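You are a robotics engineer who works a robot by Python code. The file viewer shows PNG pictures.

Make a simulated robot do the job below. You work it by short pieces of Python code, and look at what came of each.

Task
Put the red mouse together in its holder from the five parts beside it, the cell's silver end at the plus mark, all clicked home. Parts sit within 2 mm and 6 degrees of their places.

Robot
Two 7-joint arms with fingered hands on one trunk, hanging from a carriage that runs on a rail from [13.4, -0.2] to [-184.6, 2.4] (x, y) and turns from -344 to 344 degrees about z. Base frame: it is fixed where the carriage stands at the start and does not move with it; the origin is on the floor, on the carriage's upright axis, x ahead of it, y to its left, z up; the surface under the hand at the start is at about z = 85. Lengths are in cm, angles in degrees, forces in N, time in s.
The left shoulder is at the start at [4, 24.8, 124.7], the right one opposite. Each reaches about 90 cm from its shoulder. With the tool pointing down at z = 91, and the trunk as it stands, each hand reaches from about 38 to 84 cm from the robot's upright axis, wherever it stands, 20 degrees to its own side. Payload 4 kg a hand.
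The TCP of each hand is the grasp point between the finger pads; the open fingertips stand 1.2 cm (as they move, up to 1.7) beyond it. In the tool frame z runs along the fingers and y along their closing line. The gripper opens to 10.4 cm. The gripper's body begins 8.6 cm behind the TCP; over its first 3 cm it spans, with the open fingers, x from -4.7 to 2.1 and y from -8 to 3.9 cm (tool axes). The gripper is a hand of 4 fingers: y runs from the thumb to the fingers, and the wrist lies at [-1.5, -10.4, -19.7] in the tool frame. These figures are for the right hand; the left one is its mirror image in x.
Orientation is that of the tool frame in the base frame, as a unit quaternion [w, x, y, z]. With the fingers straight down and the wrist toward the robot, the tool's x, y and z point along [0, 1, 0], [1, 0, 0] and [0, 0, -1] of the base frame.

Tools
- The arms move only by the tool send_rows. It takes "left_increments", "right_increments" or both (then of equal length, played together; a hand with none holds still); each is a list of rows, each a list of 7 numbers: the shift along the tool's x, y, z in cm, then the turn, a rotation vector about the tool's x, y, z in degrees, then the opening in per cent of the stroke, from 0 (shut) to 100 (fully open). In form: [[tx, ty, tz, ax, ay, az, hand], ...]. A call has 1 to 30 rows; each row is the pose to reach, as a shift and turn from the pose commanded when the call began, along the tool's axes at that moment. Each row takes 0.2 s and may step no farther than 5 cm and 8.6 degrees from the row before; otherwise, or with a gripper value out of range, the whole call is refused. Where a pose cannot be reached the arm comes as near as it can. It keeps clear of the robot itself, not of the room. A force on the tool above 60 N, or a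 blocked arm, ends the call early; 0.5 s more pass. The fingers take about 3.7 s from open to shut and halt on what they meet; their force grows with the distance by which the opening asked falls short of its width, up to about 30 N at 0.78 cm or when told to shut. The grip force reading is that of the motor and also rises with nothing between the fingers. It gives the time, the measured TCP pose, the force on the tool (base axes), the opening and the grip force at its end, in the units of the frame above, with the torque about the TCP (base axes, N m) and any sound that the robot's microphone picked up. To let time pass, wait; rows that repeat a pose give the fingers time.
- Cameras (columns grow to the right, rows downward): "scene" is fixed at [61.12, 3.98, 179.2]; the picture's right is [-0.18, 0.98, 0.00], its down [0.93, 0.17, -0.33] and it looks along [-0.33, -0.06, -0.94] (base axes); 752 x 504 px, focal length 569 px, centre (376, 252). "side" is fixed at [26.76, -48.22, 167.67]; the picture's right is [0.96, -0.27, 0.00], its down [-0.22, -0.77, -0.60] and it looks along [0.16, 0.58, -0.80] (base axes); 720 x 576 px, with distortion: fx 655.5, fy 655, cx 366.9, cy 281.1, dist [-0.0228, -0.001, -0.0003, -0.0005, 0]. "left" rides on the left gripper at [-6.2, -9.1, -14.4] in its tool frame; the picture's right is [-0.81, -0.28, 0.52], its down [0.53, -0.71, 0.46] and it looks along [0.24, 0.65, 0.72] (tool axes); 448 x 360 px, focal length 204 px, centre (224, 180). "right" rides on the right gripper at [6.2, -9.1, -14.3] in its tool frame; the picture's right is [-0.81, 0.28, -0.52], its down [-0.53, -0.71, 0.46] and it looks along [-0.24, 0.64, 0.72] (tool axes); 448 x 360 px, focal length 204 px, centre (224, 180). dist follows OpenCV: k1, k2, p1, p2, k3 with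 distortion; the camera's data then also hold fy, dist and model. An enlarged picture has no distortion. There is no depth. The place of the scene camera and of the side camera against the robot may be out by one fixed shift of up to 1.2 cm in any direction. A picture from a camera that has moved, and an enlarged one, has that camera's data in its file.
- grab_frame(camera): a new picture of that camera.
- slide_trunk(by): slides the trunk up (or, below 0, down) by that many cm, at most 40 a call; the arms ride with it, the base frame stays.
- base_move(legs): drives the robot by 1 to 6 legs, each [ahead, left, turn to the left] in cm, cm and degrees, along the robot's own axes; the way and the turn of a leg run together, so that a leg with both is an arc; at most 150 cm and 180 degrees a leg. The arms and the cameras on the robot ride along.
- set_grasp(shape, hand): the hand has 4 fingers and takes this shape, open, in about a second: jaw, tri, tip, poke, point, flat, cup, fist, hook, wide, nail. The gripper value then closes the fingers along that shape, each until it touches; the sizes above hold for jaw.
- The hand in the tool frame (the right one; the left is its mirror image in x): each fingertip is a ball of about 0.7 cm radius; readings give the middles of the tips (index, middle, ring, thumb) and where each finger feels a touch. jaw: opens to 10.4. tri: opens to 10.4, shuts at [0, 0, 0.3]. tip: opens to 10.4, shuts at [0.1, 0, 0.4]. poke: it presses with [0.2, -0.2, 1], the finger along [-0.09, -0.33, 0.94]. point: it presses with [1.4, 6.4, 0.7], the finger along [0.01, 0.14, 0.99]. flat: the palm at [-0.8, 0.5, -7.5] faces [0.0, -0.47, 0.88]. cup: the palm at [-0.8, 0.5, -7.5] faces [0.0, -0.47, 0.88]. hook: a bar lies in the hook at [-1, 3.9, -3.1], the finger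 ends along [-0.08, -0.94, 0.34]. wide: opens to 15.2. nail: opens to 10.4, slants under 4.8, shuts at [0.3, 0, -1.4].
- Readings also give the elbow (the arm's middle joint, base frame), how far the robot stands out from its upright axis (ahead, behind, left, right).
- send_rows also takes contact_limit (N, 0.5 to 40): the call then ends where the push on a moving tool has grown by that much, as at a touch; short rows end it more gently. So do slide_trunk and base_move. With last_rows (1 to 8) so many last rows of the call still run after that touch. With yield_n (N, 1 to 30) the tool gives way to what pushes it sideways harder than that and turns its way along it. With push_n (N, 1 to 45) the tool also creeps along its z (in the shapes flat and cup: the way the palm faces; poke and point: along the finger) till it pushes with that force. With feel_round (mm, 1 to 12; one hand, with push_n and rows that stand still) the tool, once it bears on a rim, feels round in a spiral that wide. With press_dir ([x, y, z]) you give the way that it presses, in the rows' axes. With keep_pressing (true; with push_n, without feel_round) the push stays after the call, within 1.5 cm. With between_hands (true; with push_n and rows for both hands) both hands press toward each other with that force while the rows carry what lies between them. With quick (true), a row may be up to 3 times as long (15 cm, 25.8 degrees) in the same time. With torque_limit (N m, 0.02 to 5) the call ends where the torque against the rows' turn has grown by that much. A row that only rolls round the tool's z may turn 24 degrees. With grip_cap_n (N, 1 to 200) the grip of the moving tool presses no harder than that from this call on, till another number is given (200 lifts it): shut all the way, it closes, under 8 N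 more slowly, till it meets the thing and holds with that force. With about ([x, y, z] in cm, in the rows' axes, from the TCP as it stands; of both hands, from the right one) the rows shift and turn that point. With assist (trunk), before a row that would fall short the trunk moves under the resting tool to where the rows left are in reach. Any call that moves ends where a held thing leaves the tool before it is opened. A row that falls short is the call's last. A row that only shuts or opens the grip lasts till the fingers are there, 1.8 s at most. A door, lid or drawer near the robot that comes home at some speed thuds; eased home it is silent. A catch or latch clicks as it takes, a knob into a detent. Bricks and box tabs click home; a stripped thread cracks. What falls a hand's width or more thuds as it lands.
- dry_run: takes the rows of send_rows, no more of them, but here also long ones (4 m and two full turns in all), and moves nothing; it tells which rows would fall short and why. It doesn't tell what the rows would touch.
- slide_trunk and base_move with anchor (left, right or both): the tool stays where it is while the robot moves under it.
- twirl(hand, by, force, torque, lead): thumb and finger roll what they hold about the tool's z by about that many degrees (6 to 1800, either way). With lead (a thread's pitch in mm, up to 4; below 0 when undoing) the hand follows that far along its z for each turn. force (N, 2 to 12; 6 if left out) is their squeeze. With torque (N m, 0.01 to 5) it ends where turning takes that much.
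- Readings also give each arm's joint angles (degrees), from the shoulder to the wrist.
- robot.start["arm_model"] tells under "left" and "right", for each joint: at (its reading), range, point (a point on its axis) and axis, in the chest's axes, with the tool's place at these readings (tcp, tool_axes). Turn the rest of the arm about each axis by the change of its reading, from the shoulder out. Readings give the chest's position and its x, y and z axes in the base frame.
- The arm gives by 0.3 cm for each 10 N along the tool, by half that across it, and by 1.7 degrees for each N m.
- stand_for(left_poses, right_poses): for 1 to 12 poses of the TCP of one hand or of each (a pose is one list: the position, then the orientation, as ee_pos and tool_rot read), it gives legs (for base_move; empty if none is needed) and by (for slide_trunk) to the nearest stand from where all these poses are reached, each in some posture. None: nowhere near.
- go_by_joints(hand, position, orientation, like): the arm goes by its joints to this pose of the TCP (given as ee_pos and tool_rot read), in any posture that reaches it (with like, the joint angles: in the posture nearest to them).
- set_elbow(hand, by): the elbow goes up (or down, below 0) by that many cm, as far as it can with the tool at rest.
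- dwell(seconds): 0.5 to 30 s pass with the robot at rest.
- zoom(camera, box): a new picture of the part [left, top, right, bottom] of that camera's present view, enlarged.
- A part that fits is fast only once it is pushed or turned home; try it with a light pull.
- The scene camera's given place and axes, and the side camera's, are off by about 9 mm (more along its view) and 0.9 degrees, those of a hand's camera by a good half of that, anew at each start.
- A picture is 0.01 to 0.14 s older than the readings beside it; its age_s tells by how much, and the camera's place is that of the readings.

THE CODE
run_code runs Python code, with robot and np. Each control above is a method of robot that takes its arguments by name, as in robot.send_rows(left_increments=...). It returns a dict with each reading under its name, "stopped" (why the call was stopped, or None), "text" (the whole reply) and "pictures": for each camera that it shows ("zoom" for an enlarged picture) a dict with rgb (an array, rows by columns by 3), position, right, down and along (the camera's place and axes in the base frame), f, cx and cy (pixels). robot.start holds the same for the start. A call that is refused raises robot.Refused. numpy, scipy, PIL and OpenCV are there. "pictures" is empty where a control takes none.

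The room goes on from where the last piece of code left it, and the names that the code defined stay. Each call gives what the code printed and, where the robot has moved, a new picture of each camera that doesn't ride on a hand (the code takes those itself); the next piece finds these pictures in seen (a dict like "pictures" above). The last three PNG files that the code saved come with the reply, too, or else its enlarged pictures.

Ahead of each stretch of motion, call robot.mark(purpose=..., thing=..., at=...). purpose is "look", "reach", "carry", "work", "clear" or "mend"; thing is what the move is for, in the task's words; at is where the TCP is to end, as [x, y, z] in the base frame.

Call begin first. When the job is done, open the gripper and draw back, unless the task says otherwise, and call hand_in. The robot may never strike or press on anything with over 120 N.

Request:
begin()

```text
The code runs in /workdir/runs/start0.
time: 0.0
left_ee_pos: [57.89, 26.62, 112.01]
left_tool_rot: [0.0, 0.707, 0.707, 0.0]
left_ft_force: [-0.8, -0.3, -0.2]
left_wrist_torque: [0.0, -0.01, 0.0]
left_width: 10.35
left_grip_force: 0.1
left_shape: jaw
left_fingertips: [[-0.63, 5.75, 0.35], [1.15, 5.92, 0.4], [2.77, 5.95, 0.0], [-0.11, -5.92, 0.2]]
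left_joint angles: [53.2, 45.7, -31.8, 109.5, 47.3, -96.1, 36.1]
left_elbow: [24.7, 47.13, 112.49]
right_ee_pos: [61.6, -21.79, 109.03]
right_tool_rot: [0.0, 0.707, 0.708, -0.001]
right_ft_force: [-0.3, -0.2, 0.6]
right_wrist_torque: [-0.02, 0.01, 0.03]
right_width: 10.37
right_grip_force: 0.1
right_shape: jaw
right_fingertips: [[0.61, 5.83, 0.32], [-1.09, 5.85, 0.37], [-2.75, 5.9, 0.01], [0.0, -5.94, 0.21]]
right_joint angles: [77.8, 49.6, -68.6, 102.1, -123.5, 79.1, -130.2]
right_elbow: [26.93, -47.85, 120.96]
trunk travel left (down, up): [-36.9, 39.4]
robot x, y, heading: [-0.18, 0.03, 0.0]
stands out: [69.2, 9.4, 55.2, 55.5]
chest position: [-0.02, -0.07, 124.69]
chest axes: [[1.0, 0.0, 0.0], [0.0, 1.0, 0.0], [0.0, 0.0, 1.0]]
at 0 s; pictures: scene, side
```

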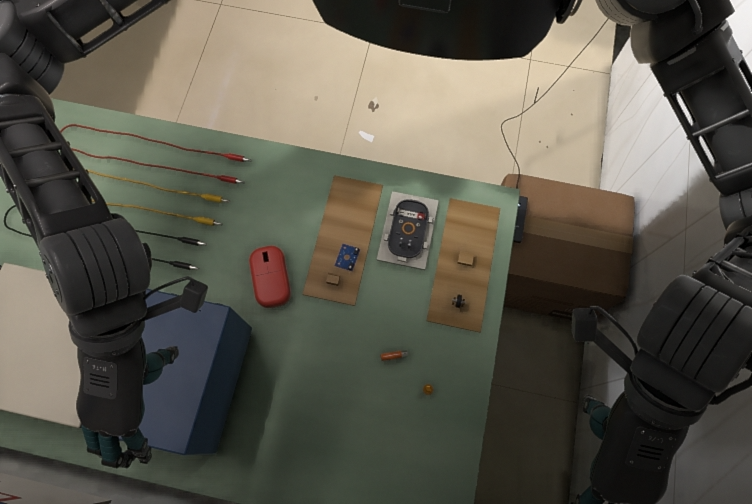

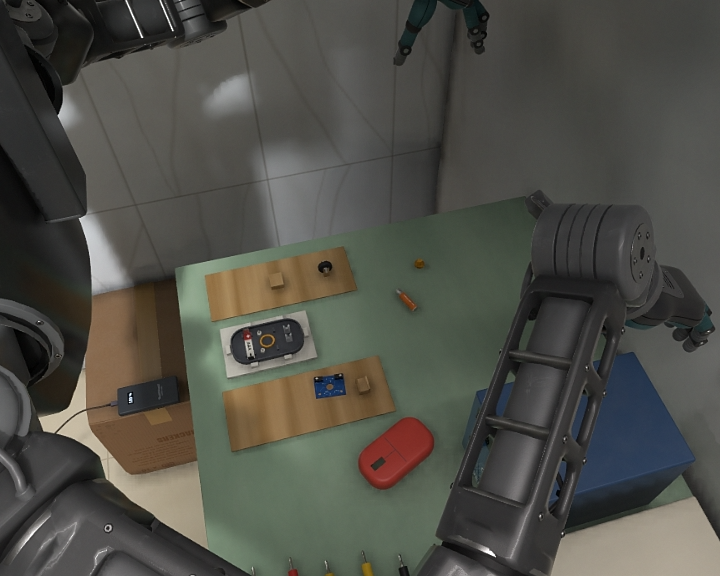

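```python
print(robot.start.keys())
for k,v in robot.start['pictures'].items():
    print(k,{a:b for a,b in v.items() if a!='rgb'})
print(robot.start['arm_model'])
r=robot.zoom(camera='scene',box=[360,180,460,280])
r2=robot.zoom(camera='side',box=[210,290,330,390])
r3=robot.zoom(camera='scene',box=[230,160,530,410])
print({a:b for a,b in r['pictures']['zoom'].items() if a!='rgb'}, r['pictures']['zoom']['rgb'].shape)
print(r['text'])
```

```text
dict_keys(['stopped', 'text', 'time', 'left_ee_pos', 'left_tool_rot', 'left_ft_force', 'left_wrist_torque', 'left_width', 'left_grip_force', 'left_shape', 'left_fingertips', 'left_joint angles', 'left_elbow', 'right_ee_pos', 'right_tool_rot', 'right_ft_force', 'right_wrist_torque', 'right_width', 'right_grip_force', 'right_shape', 'right_fingertips', 'right_joint angles', 'right_elbow', 'trunk travel left (down, up)', 'robot x, y, heading', 'stands out', 'chest position', 'chest axes', 'pictures', 'arm_model'])
scene {'position': array([ 61.12,   3.98, 179.2 ]), 'right': array([-0.185 ,  0.9827,  0.    ]), 'down': array([ 0.9269,  0.1745, -0.3323]), 'along': array([-0.3265, -0.0615, -0.9432]), 'f': 568.7, 'cx': 376.0, 'cy': 252.0, 'age_s': 0.046}
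right {'position': array([ 52.39, -15.51, 123.16]), 'right': array([ 0.2749, -0.8105,  0.5172]), 'down': array([-0.7131, -0.5326, -0.4558]), 'along': array([ 0.6449, -0.2436, -0.7245]), 'f': 204.1, 'cx': 224.0, 'cy': 180.0, 'age_s': 0.026}
left {'position': array([ 48.81,  20.41, 126.25]), 'right': array([-0.2757, -0.8114, -0.5154]), 'down': array([-0.713 ,  0.5322, -0.4565]), 'along': array([ 0.6447,  0.2417, -0.7253]), 'f': 204.1, 'cx': 224.0, 'cy': 180.0, 'age_s': 0.037}
side {'position': array([ 26.76, -48.22, 167.67]), 'right': array([ 0.9627, -0.2705,  0.    ]), 'down': array([-0.2162, -0.7694, -0.6011]), 'along': array([ 0.1626,  0.5786, -0.7992]), 'f': 655.5, 'cx': 366.9, 'cy': 281.1, 'fy': 655.0, 'dist': array([-0.0228, -0.001 , -0.0003, -0.0005,  0.    ]), 'model': 'radial', 'age_s': 0.021}
{'left': {'at': [53.2, 45.65, -31.77, 109.5, 47.33, -96.09, 36.09], 'range': [[-66.0, 170.0], [-23.0, 147.0], [-147.0, 147.0], [2.0, 144.0], [-164.0, 164.0], [-115.0, 115.0], [-172.0, 172.0]], 'point': [[4.0, 17.65, 0.0], [4.0, 24.83, 0.0], [9.45, 31.79, -4.07], [24.65, 46.9, -12.18], [33.61, 42.01, -6.53], [47.41, 28.01, 7.07], [50.72, 28.0, 2.68]], 'axis': [[0.0, -1.0, 0.0], [0.599, 0.0, 0.8008], [-0.5597, -0.7151, 0.4187], [0.1714, -0.5942, -0.7858], [-0.5774, 0.5857, -0.5689], [-0.4707, -0.8081, -0.3542], [-0.6021, 0.0008, 0.7984]], 'slides': [False, False, False, False, False, False, False], 'tcp': [57.86, 26.49, -12.65], 'tool_axes': [[0.0005, 1.0, -0.0006], [1.0, -0.0005, 0.0004], [0.0004, -0.0006, -1.0]]}, 'right': {'at': [77.78, 49.59, -68.61, 102.12, -123.53, 79.09, -130.23], 'range': [[-66.0, 170.0], [-23.0, 147.0], [-147.0, 147.0], [2.0, 144.0], [-164.0, 164.0], [-115.0, 115.0], [-172.0, 172.0]], 'point': [[4.0, -17.65, 0.0], [4.0, -24.83, 0.0], [10.17, -32.24, -1.33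], [26.93, -47.68, -3.82], [36.3, -41.14, -1.5], [51.12, -23.21, 4.01], [54.43, -23.21, -0.38]], 'axis': [[0.0, -1.0, 0.0], [-0.2117, 0.0, -0.9773], [0.6336, -0.7614, -0.1372], [-0.0743, -0.2365, 0.9688], [0.6199, 0.75, 0.2306], [-0.6101, 0.6455, -0.4594], [0.6019, 0.0005, -0.7986]], 'slides': [False, False, False, False, False, False, False], 'tcp': [61.57, -21.7, -15.71], 'tool_axes': [[-0.0006, 1.0, 0.0002], [1.0, 0.0006, 0.0001], [0.0001, 0.0002, -1.0]]}}
{'position': array([ 61.12,   3.98, 179.2 ]), 'right': array([-0.185 ,  0.9827,  0.    ]), 'down': array([ 0.9269,  0.1745, -0.3323]), 'along': array([-0.3265, -0.0615, -0.9432]), 'f': 2866.1, 'cx': 204.6, 'cy': 362.9, 'age_s': 0.046} (504, 752, 3)
5.04 times; it has an f, cx and cy of its own
at 0 s; pictures: 002_zoom.png, 003_zoom.png, 004_zoom.png
```

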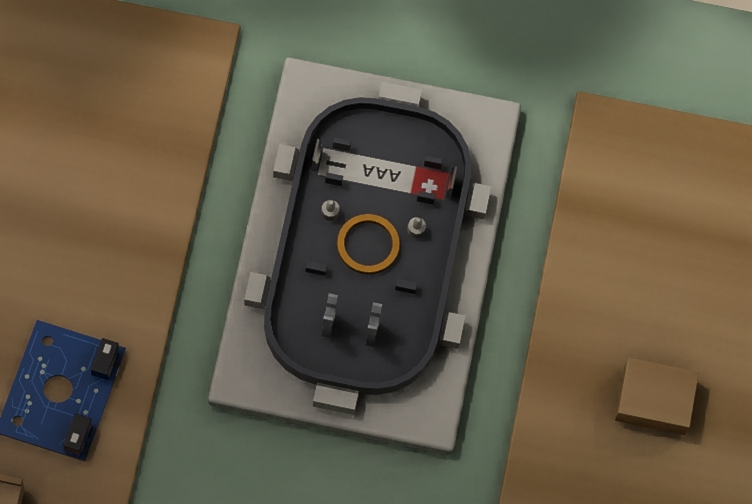

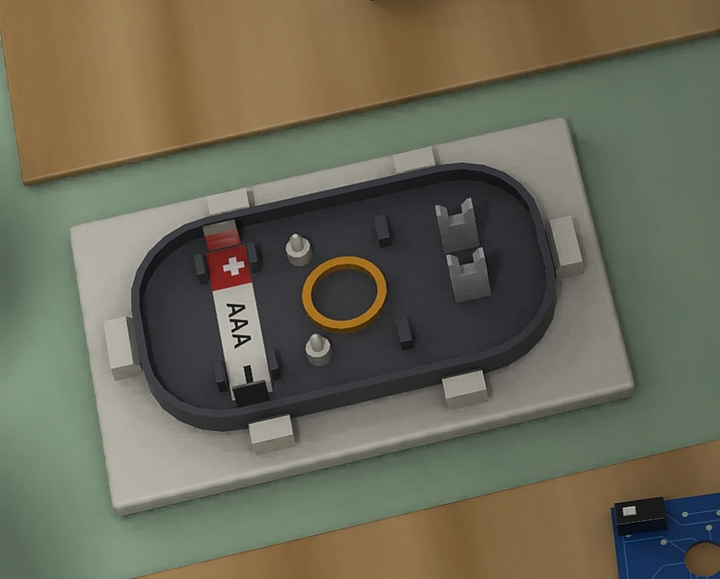

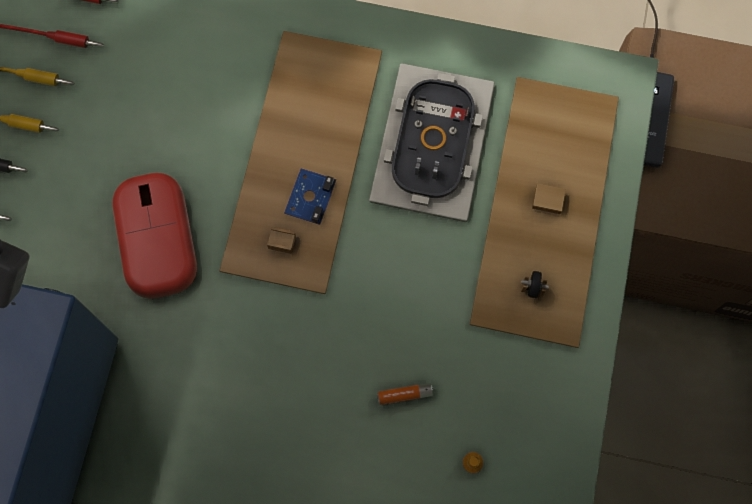

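```python
from PIL import Image, ImageDraw
import cv2
def zoom(cam,cx,cy,w=None):
    W,H={'scene':(752,504),'side':(720,576),'left':(448,360),'right':(448,360)}[cam]
    if w is None: w=W/6
    h=w*H/W
    return robot.zoom(camera=cam,box=[cx-w/2,cy-h/2,cx+w/2,cy+h/2])['pictures']['zoom']
Z={}
for n,c,u,v in [('board','scene',345,262),('wheel','scene',459,300),('cell','scene',410,372),('cover','scene',270,276),('base','scene',408,230),
 ('board','side',335,385),('wheel','side',324,270),('cell','side',412,283),('cover','side',396,452),('base','side',268,342)]:
    Z[n,c]=zoom(c,u,v)
def crop(p,u,v,w,h,s=2):
    im=Image.fromarray(p['rgb']).crop((int(u-w/2),int(v-h/2),int(u+w/2),int(v+h/2)))
    return im.resize((int(w*s),int(h*s)),Image.BICUBIC)
def hcat(ims):
    W=sum(i.width for i in ims);H=max(i.height for i in ims)
    o=Image.new('RGB',(W,H));x=0
    for i in ims:o.paste(i,(x,0));x+=i.width
    return o
def vcat(ims):
    W=max(i.width for i in ims);H=sum(i.height for i in ims)
    o=Image.new('RGB',(W,H));x=0
    for i in ims:o.paste(i,(0,x));x+=i.height
    return o
hcat([crop(Z['board','scene'],376,252,300,300,2.5),crop(Z['board','side'],360,288,300,300,2.5)]).save('a.png')
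hcat([crop(Z['wheel','scene'],376,252,200,200,3.5),crop(Z['wheel','side'],360,288,200,200,3.5)]).save('b.png')
hcat([crop(Z['cell','scene'],376,252,380,380,2),crop(Z['cell','side'],360,288,380,380,2)]).save('c.png')
```

```text
at 0 s; pictures: a.png, b.png, c.png
```

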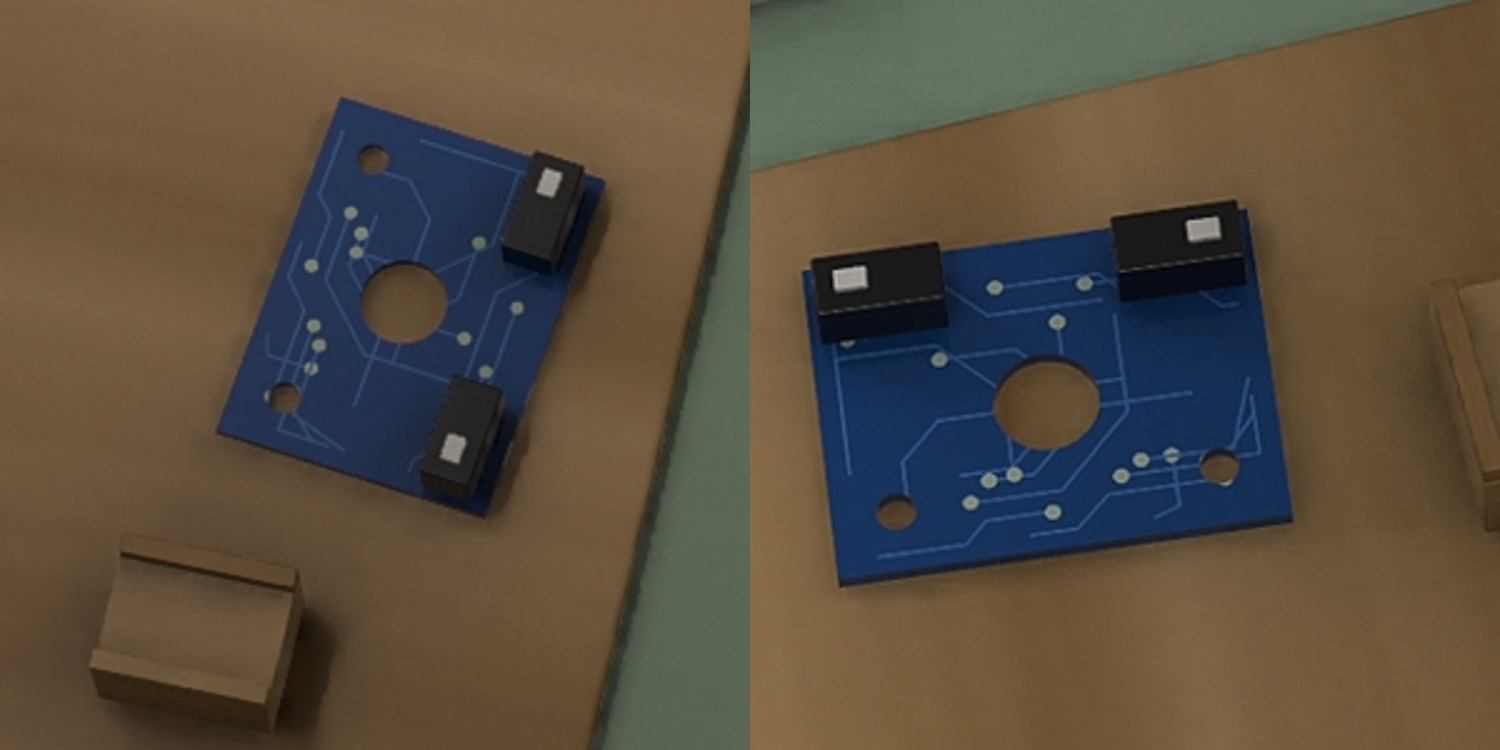

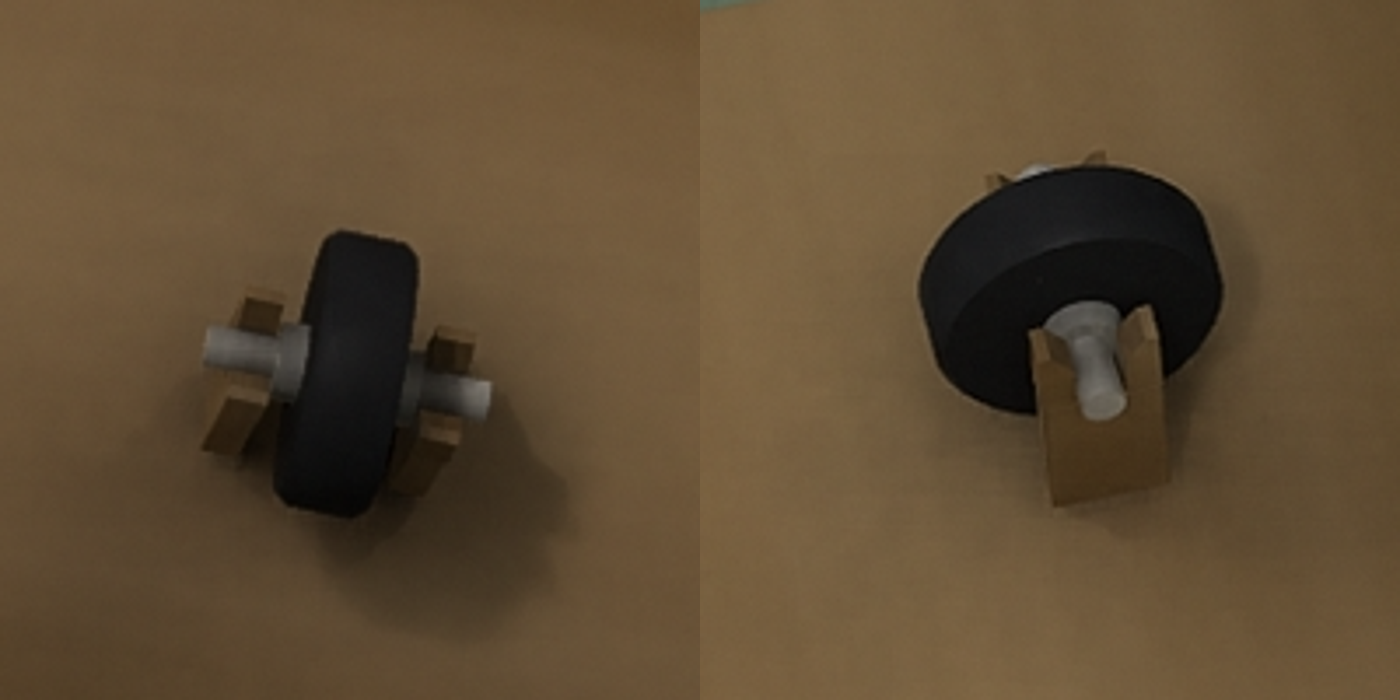

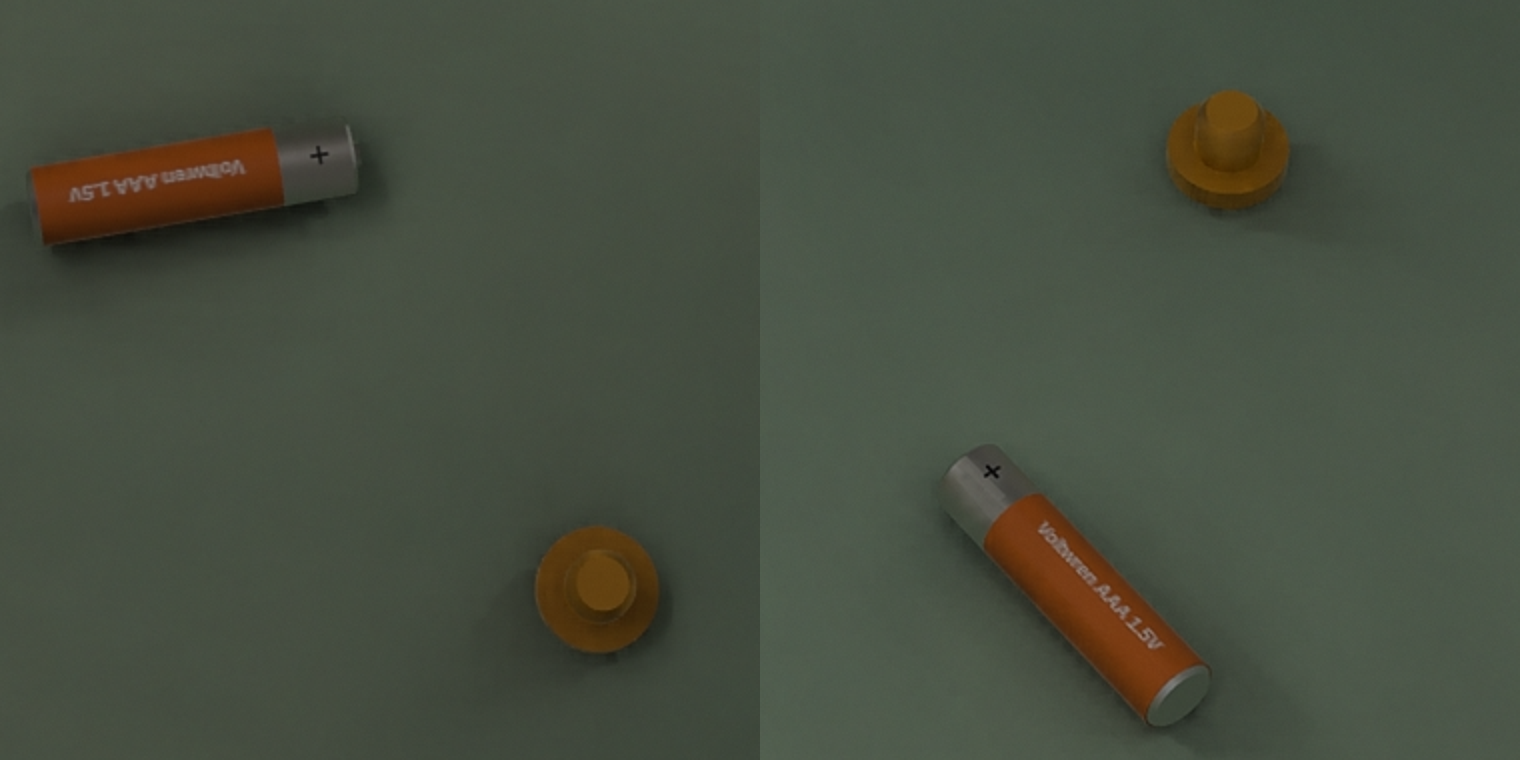

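```python
hcat([crop(Z['cover','scene'],376,252,400,500,1.8),crop(Z['cover','side'],360,288,500,500,1.8)]).save('a.png')
hcat([crop(Z['base','scene'],376,252,300,440,2.4),crop(Z['base','side'],360,288,520,400,2)]).save('b.png')
hcat([Image.fromarray(robot.start['pictures'][k]['rgb']).resize((896,720)) for k in ['left','right']]).save('c.png')
```

```text
at 0 s; pictures: a.png, b.png, c.png
```

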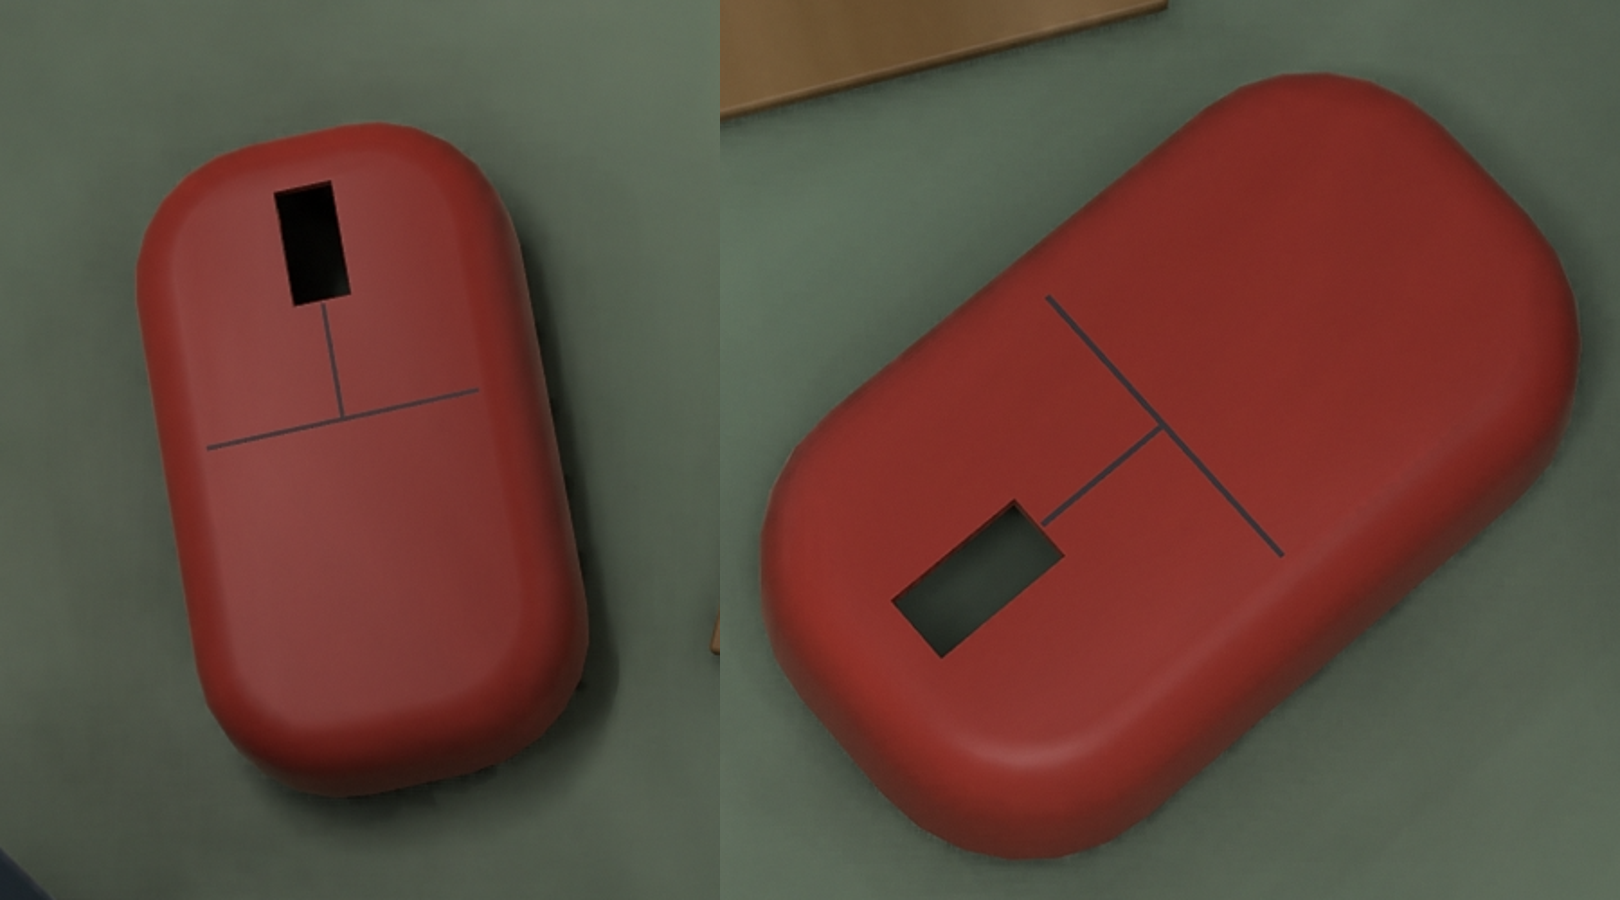

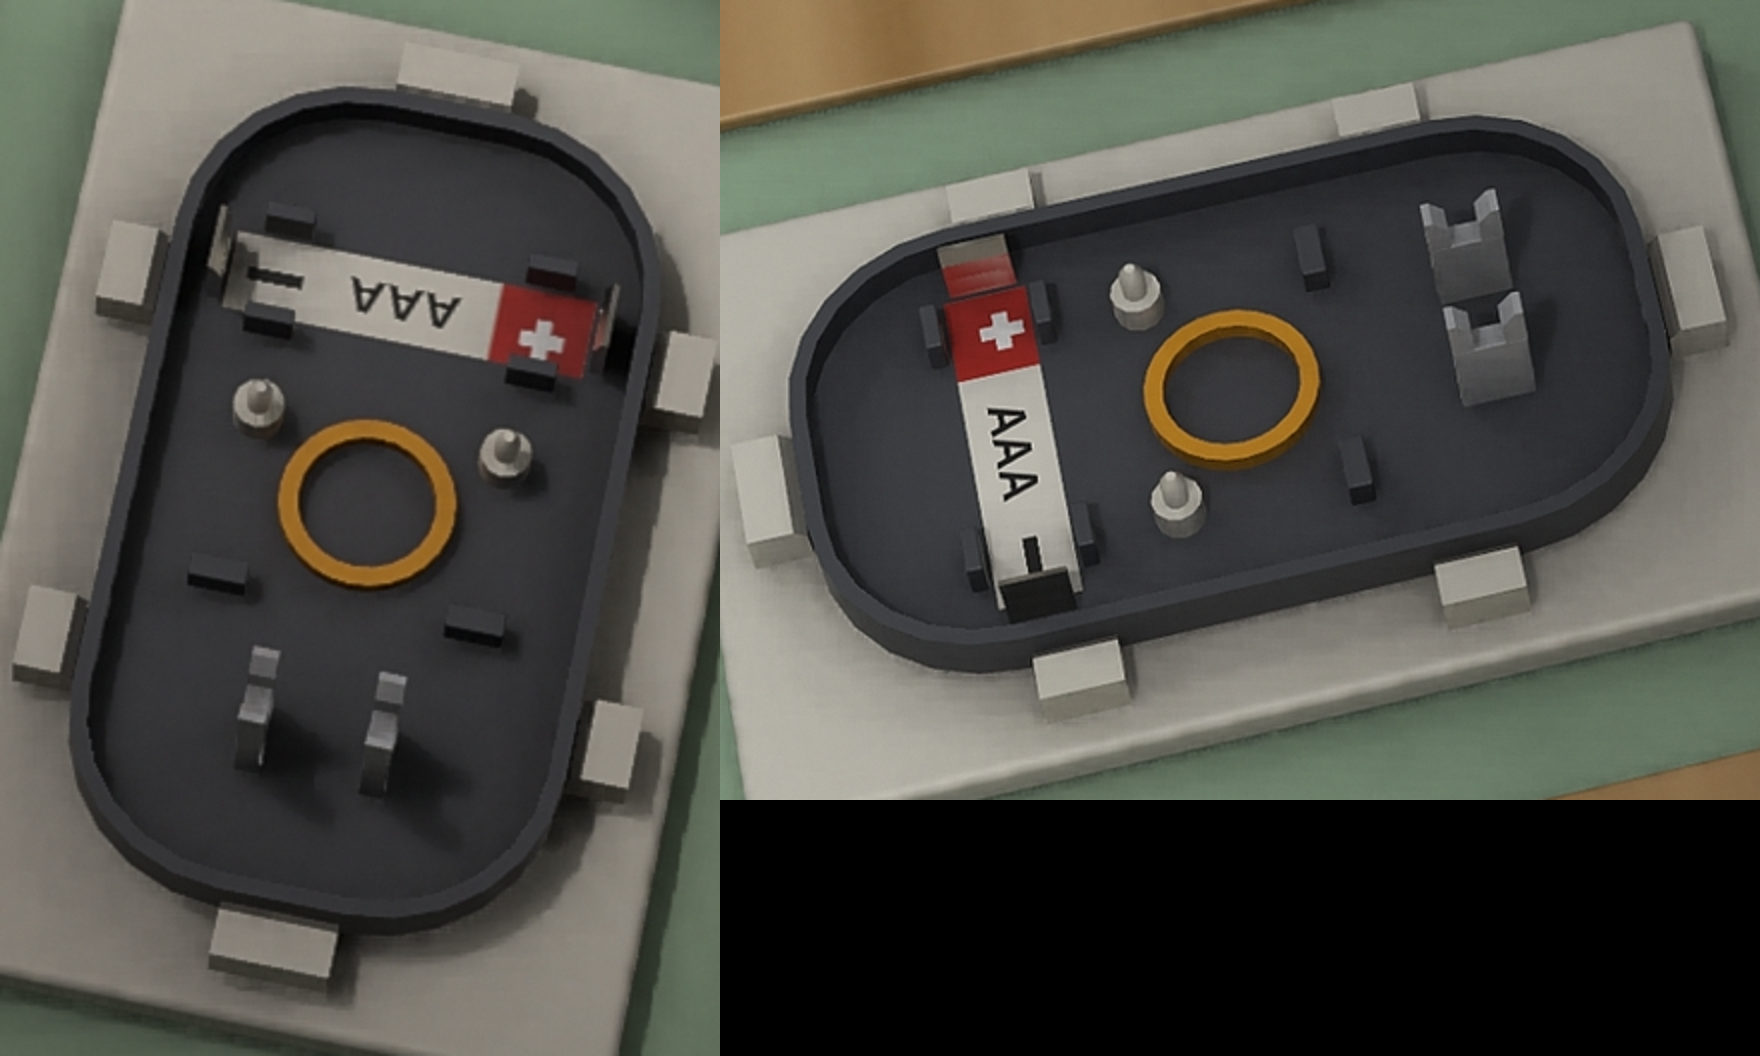

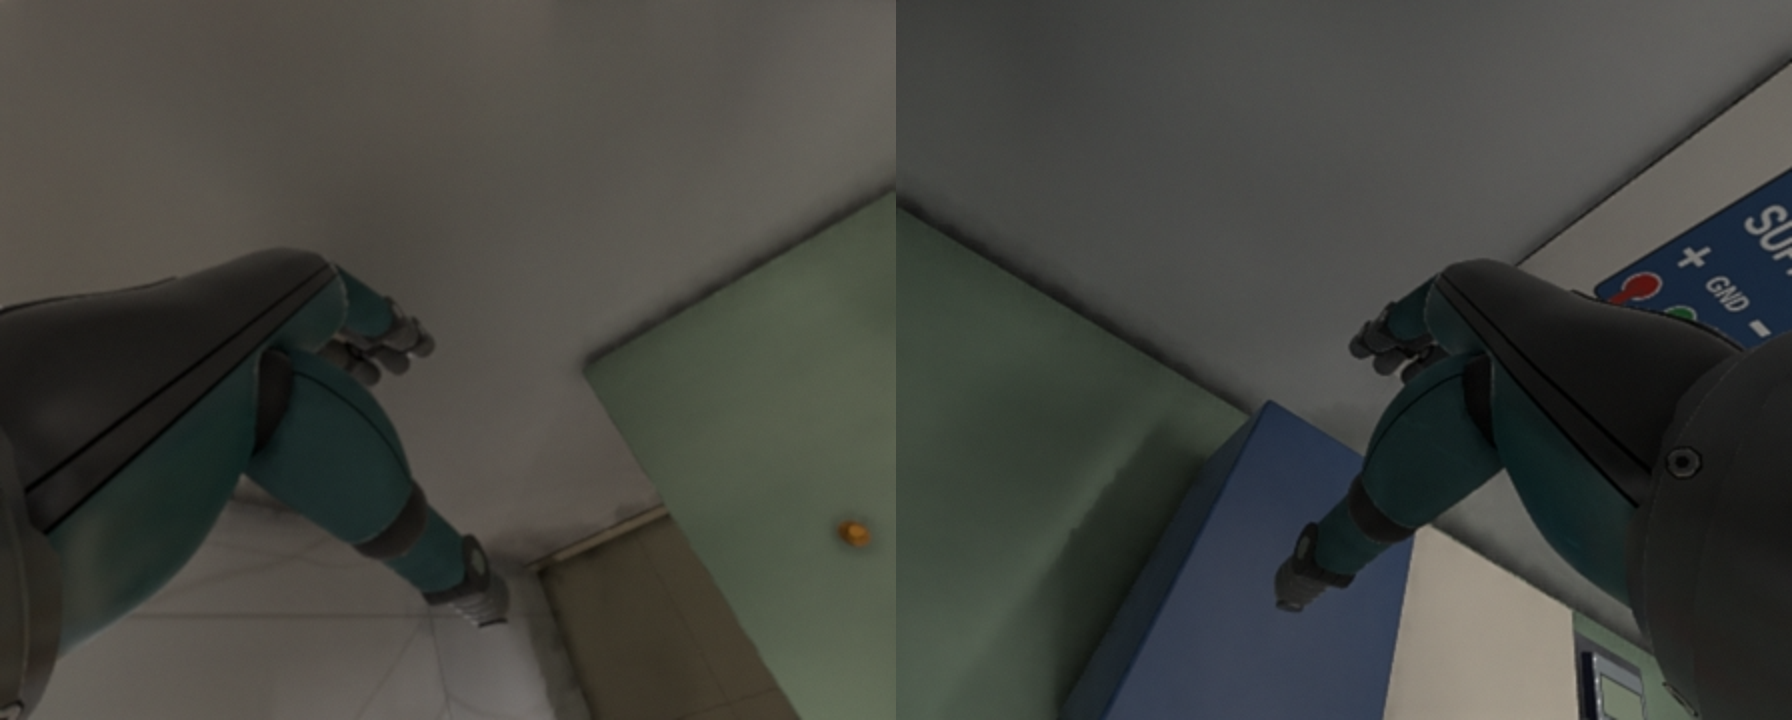

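```python
from scipy.spatial.transform import Rotation as Rot
from scipy.optimize import least_squares
np.set_printoptions(precision=2,suppress=True,linewidth=150)
def camR(p):
    M=np.array([p['right'],p['down'],p['along']]).T
    U,_,Vt=np.linalg.svd(M);return U@Vt
def nrm(p,u,v): return np.array([(u-p['cx'])/p['f'],(v-p['cy'])/p.get('fy',p['f'])])
for k in Z: print(k,Z[k]['f'],Z[k]['cx'],Z[k]['cy'],Z[k].get('fy'),Z[k]['rgb'].shape)
OBS={}
def add(name,cam,p,org,s,uv,off=0):
    OBS.setdefault(name,{})[cam]=nrm(p,org[0]+(uv[0]-off)/s,org[1]+uv[1]/s)
def addset(key,o1,s1,o2,s2,off,L):
    for n,a,b in L:
        add(n,'scene',Z[key,'scene'],o1,s1,a);add(n,'side',Z[key,'side'],o2,s2,b,off)
addset('base',(226,32),2.4,(100,88),2,720,[('post1',(261,385),(1172,478)),('post2',(509,436),(1131,269)),('ring',(367.5,503),(1232,385)),('plus',(542,341),(1002,330)),
 ('r1',(503,283),(958,381)),('r2',(598,299),(945,303)),('r3',(583,378),(1026,288)),('r4',(488,361),(1041,365))])
addset('board',(226,102),2.5,(210,138),2.5,750,[('h1',(372,159),(896,511)),('h2',(284,398),(1219,466)),('hc',(404,301),(1046,402)),
 ('bc1',(341,97),(839,581)),('bc2',(218,431),(1292,515)),('bc3',(485,515),(1247,209)),('bc4',(606,181),(803,270))])
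addset('cover',(176,2),1.8,(110,38),1.8,720,[('s1',(274,191),(941,658)),('s2',(331,180),(891,599)),('s3',(351,294),(1015,499)),('s4',(293,307),(1065,555)),
 ('l1',(207,448),(1283,555)),('l2',(479,390),(1047,297)),('lj',(343,418),(1164,425))])
addset('cell',(186,62),2,(170,98),2,760,[('lenstop',(603,583),(1231,111)),('cellplus',(319,155),(992,471))])
CAM0={c:(robot.start['pictures'][c]['position'].copy(),camR(robot.start['pictures'][c])) for c in ['scene','side']}
CAM=dict(CAM0)
def ray(c,n):
    o,R=CAM[c];d=R@np.array([n[0],n[1],1]);return o,d/np.linalg.norm(d)
def tri_rays(rs):
    A=np.zeros((3,3));b=np.zeros(3)
    for o,d in rs:
        M=np.eye(3)-np.outer(d,d);A+=M;b+=M@o
    X=np.linalg.solve(A,b)
    return X,max(np.linalg.norm(np.cross(X-o,d)) for o,d in rs)
def tri(n): return tri_rays([ray(c,OBS[n][c]) for c in ['scene','side']])
for n in OBS: print(n,*tri(n))
def tR(q): return Rot.from_quat([q[1],q[2],q[3],q[0]]).as_matrix()
def proj(c,X,p=None):
    o,R=CAM[c];q=R.T@(np.array(X)-o)
    if p is None:p=robot.start['pictures'][c]
    return np.array([p['cx']+p['f']*q[0]/q[2],p['cy']+p['f']*q[1]/q[2]])
S=robot.start
def tips(S,h): return np.array(S[h+'_ee_pos'])+np.array(S[h+'_fingertips'])@tR(S[h+'_tool_rot']).T
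ims=[]
for c,h,u,v,w in [('side','left',440,50,125),('scene','right',130,410,200),('side','right',660,330,120),('scene','left',610,420,125)]:
    p=zoom(c,u,v,w);Z['tips'+h,c]=p
    im=Image.fromarray(np.clip(p['rgb']*1.8,0,255).astype(np.uint8));d=ImageDraw.Draw(im)
    for X in tips(S,h):
        a=proj(c,X,p);d.ellipse([a[0]-3,a[1]-3,a[0]+3,a[1]+3],outline='red')
    ims.append(im)
vcat([hcat(ims[:2]),hcat(ims[2:])]).save('a.png')
```

```text
('board', 'scene') 3410.3 561.9 192.0 None (504, 752, 3)
('wheel', 'scene') 3410.3 -121.7 -35.8 None (504, 752, 3)
('cell', 'scene') 3410.3 172.1 -467.6 None (504, 752, 3)
('cover', 'scene') 3410.3 1011.7 108.1 None (504, 752, 3)
('base', 'scene') 3410.3 184.1 383.9 None (504, 752, 3)
('board', 'side') 3927.1 551.3 -334.5 None (579, 720, 3)
('wheel', 'side') 3932.5 617.4 356.0 None (579, 720, 3)
('cell', 'side') 3929.8 89.3 277.6 None (579, 720, 3)
('cover', 'side') 3918.9 185.1 -736.0 None (579, 720, 3)
('base', 'side') 3921.6 952.4 -76.0 None (579, 720, 3)
post1 [24.88  0.91 90.67] 0.8394578318096029
post2 [24.94  3.86 90.61] 0.8216847099833471
ring [25.79  2.38 89.97] 0.8049262147956117
plus [23.31  4.05 89.71] 0.8355762429514243
r1 [22.69  3.47 89.76] 0.8472113529070936
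r2 [22.7   4.6  89.75] 0.8667913362785465
r3 [23.67  4.6  89.65] 0.8439063383418064
r4 [23.67  3.47 89.68] 0.8352247071797284
h1 [30.99 -7.51 89.64] 0.7515447827562092
h2 [33.87 -7.88 89.64] 0.7095154287785006
hc [32.53 -6.82 89.61] 0.734190099384801
bc1 [30.34 -8.01 89.62] 0.7696106230468908
bc2 [34.38 -8.52 89.63] 0.7065983755853733
bc3 [34.77 -5.43 89.58] 0.7016416538215198
bc4 [30.74 -4.9  89.56] 0.7542454914394426
s1 [ 34.87 -20.37  91.68] 0.710318528970357
s2 [ 34.53 -19.57  91.66] 0.703936318095413
s3 [ 36.21 -18.83  91.62] 0.6847765318502493
s4 [ 36.57 -19.62  91.65] 0.6736382647348602
l1 [ 38.93 -20.31  91.68] 0.6442161326572989
l2 [ 37.28 -16.59  91.52] 0.663701841222507
lj [ 38.1  -18.46  91.61] 0.6607811063818584
lenstop [51.    9.96 89.95] 0.45277282737601166
cellplus [46.34  5.44 89.93] 0.517152466161308
at 0 s; pictures: a.png
```

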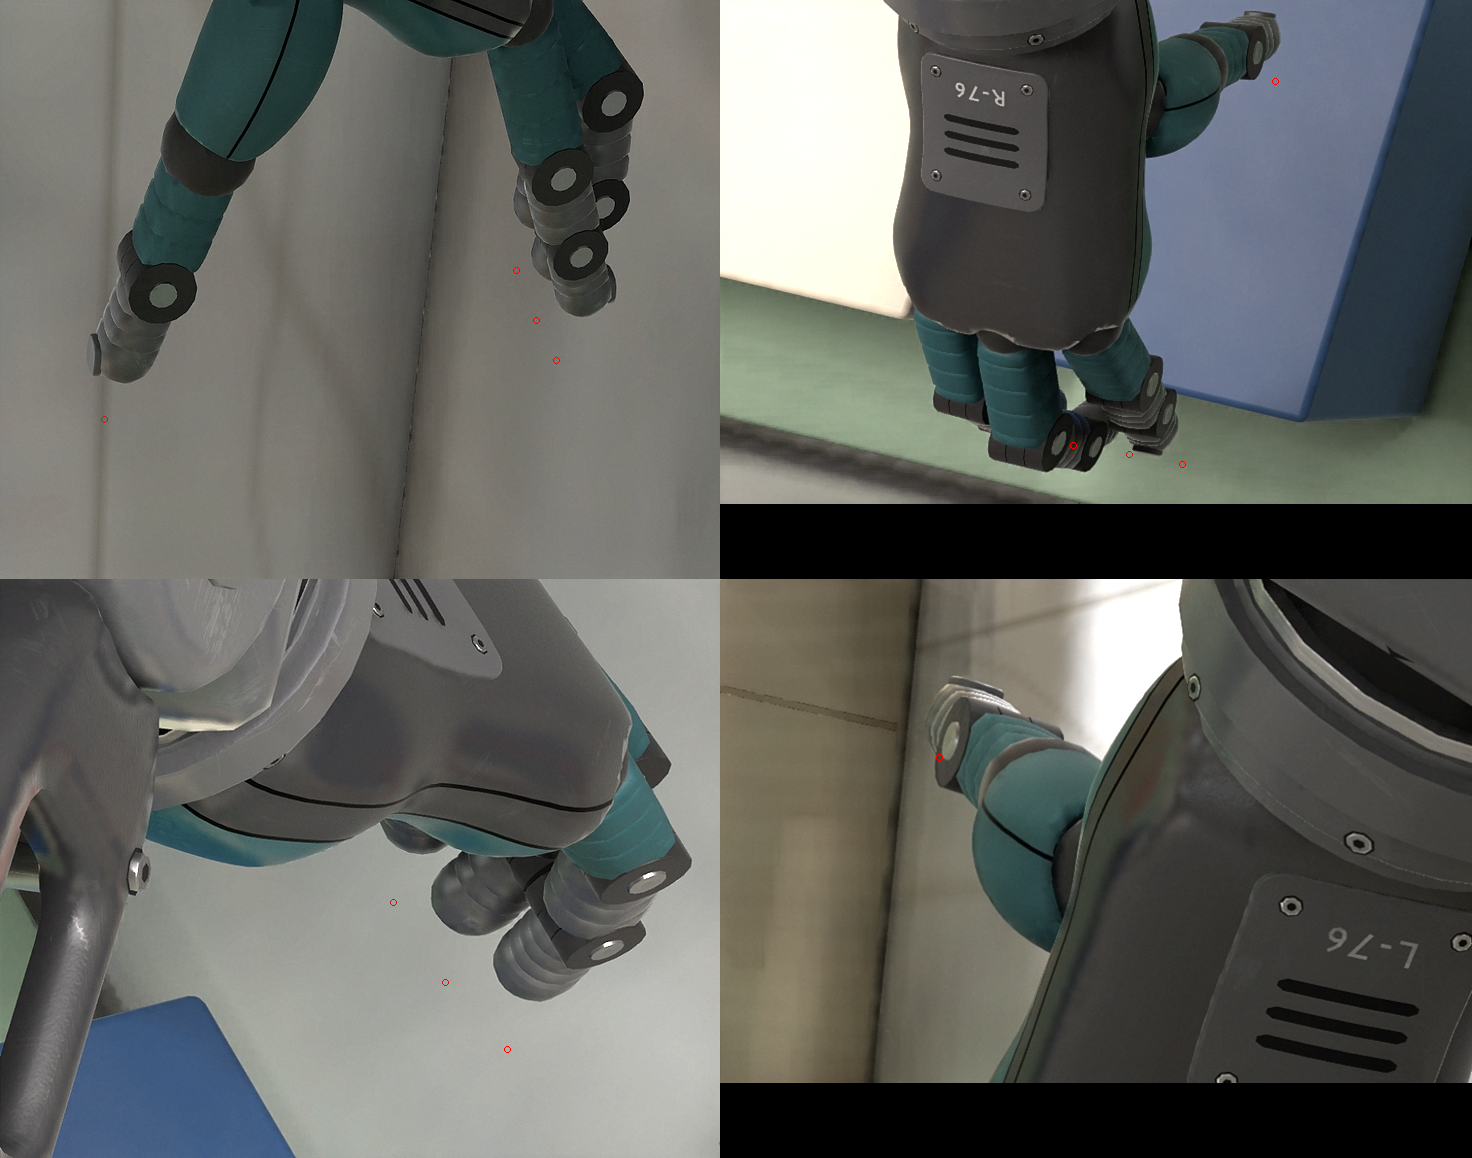

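```python
def bright(p,g=1.6): return Image.fromarray(np.clip(p['rgb']*float(g),0,255).astype(np.uint8))
def patch(c,u,v,n=120,s=2.5,g=1.4):
    p=zoom(c,u,v)
    P=robot.start['pictures'][c]
    # centre
    x=(u-P['cx'])/P['f'];y=(v-P['cy'])/P['f']
    if c=='side':
        x,y=cv2.undistortPoints(np.array([[[u,v]]],float),np.array([[P['f'],0,P['cx']],[0,P['fy'],P['cy']],[0,0,1]]),P['dist'])[0,0]
    o=(int(p['cx']+p['f']*x-n/2),int(p['cy']+p['f']*y-n/2))
    im=bright(p,g).crop((o[0],o[1],o[0]+n,o[1]+n)).resize((int(n*s),int(n*s)),Image.BICUBIC)
    return dict(p=p,o=o,s=s,im=im,c=c)
L=[('wa1',(334,176),(231,449)),('wa2',(382,184),(223,392)),('wa3',(355,304),(381,356)),('wa4',(304,294),(395,409)),
   ('wb1',(449,199),(211,319)),('wb2',(499,208),(206,276)),('wb3',(480,331),(346,247)),('wb4',(428,320),(357,289)),('tc',(518,189),(175,268)),('box',(225,303),(633,353))]
PT={}
for n,a,b in L:
    PT[n,'scene']=patch('scene',*a);PT[n,'side']=patch('side',*b)
vcat([hcat([PT[n,c]['im'] for n,_,_ in L[i:i+5]]) for i in (0,5) for c in ['scene','side']]).save('a.png')
ims=[]
for c,u,v,w in [('left',200,175,75),('left',240,298,75),('left',410,266,75),('right',248,180,75),('right',202,290,75),('right',186,205,75)]:
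    p=zoom(c,u,v,w);Z['h',c,u]=p;ims.append(bright(p,2));print(p['rgb'].shape)
vcat([hcat(ims[:3]),hcat(ims[3:])]).save('b.png')
```

```text
(360, 448, 3)
(360, 448, 3)
(360, 448, 3)
(360, 448, 3)
(360, 448, 3)
(360, 448, 3)
at 0 s; pictures: a.png, b.png
```

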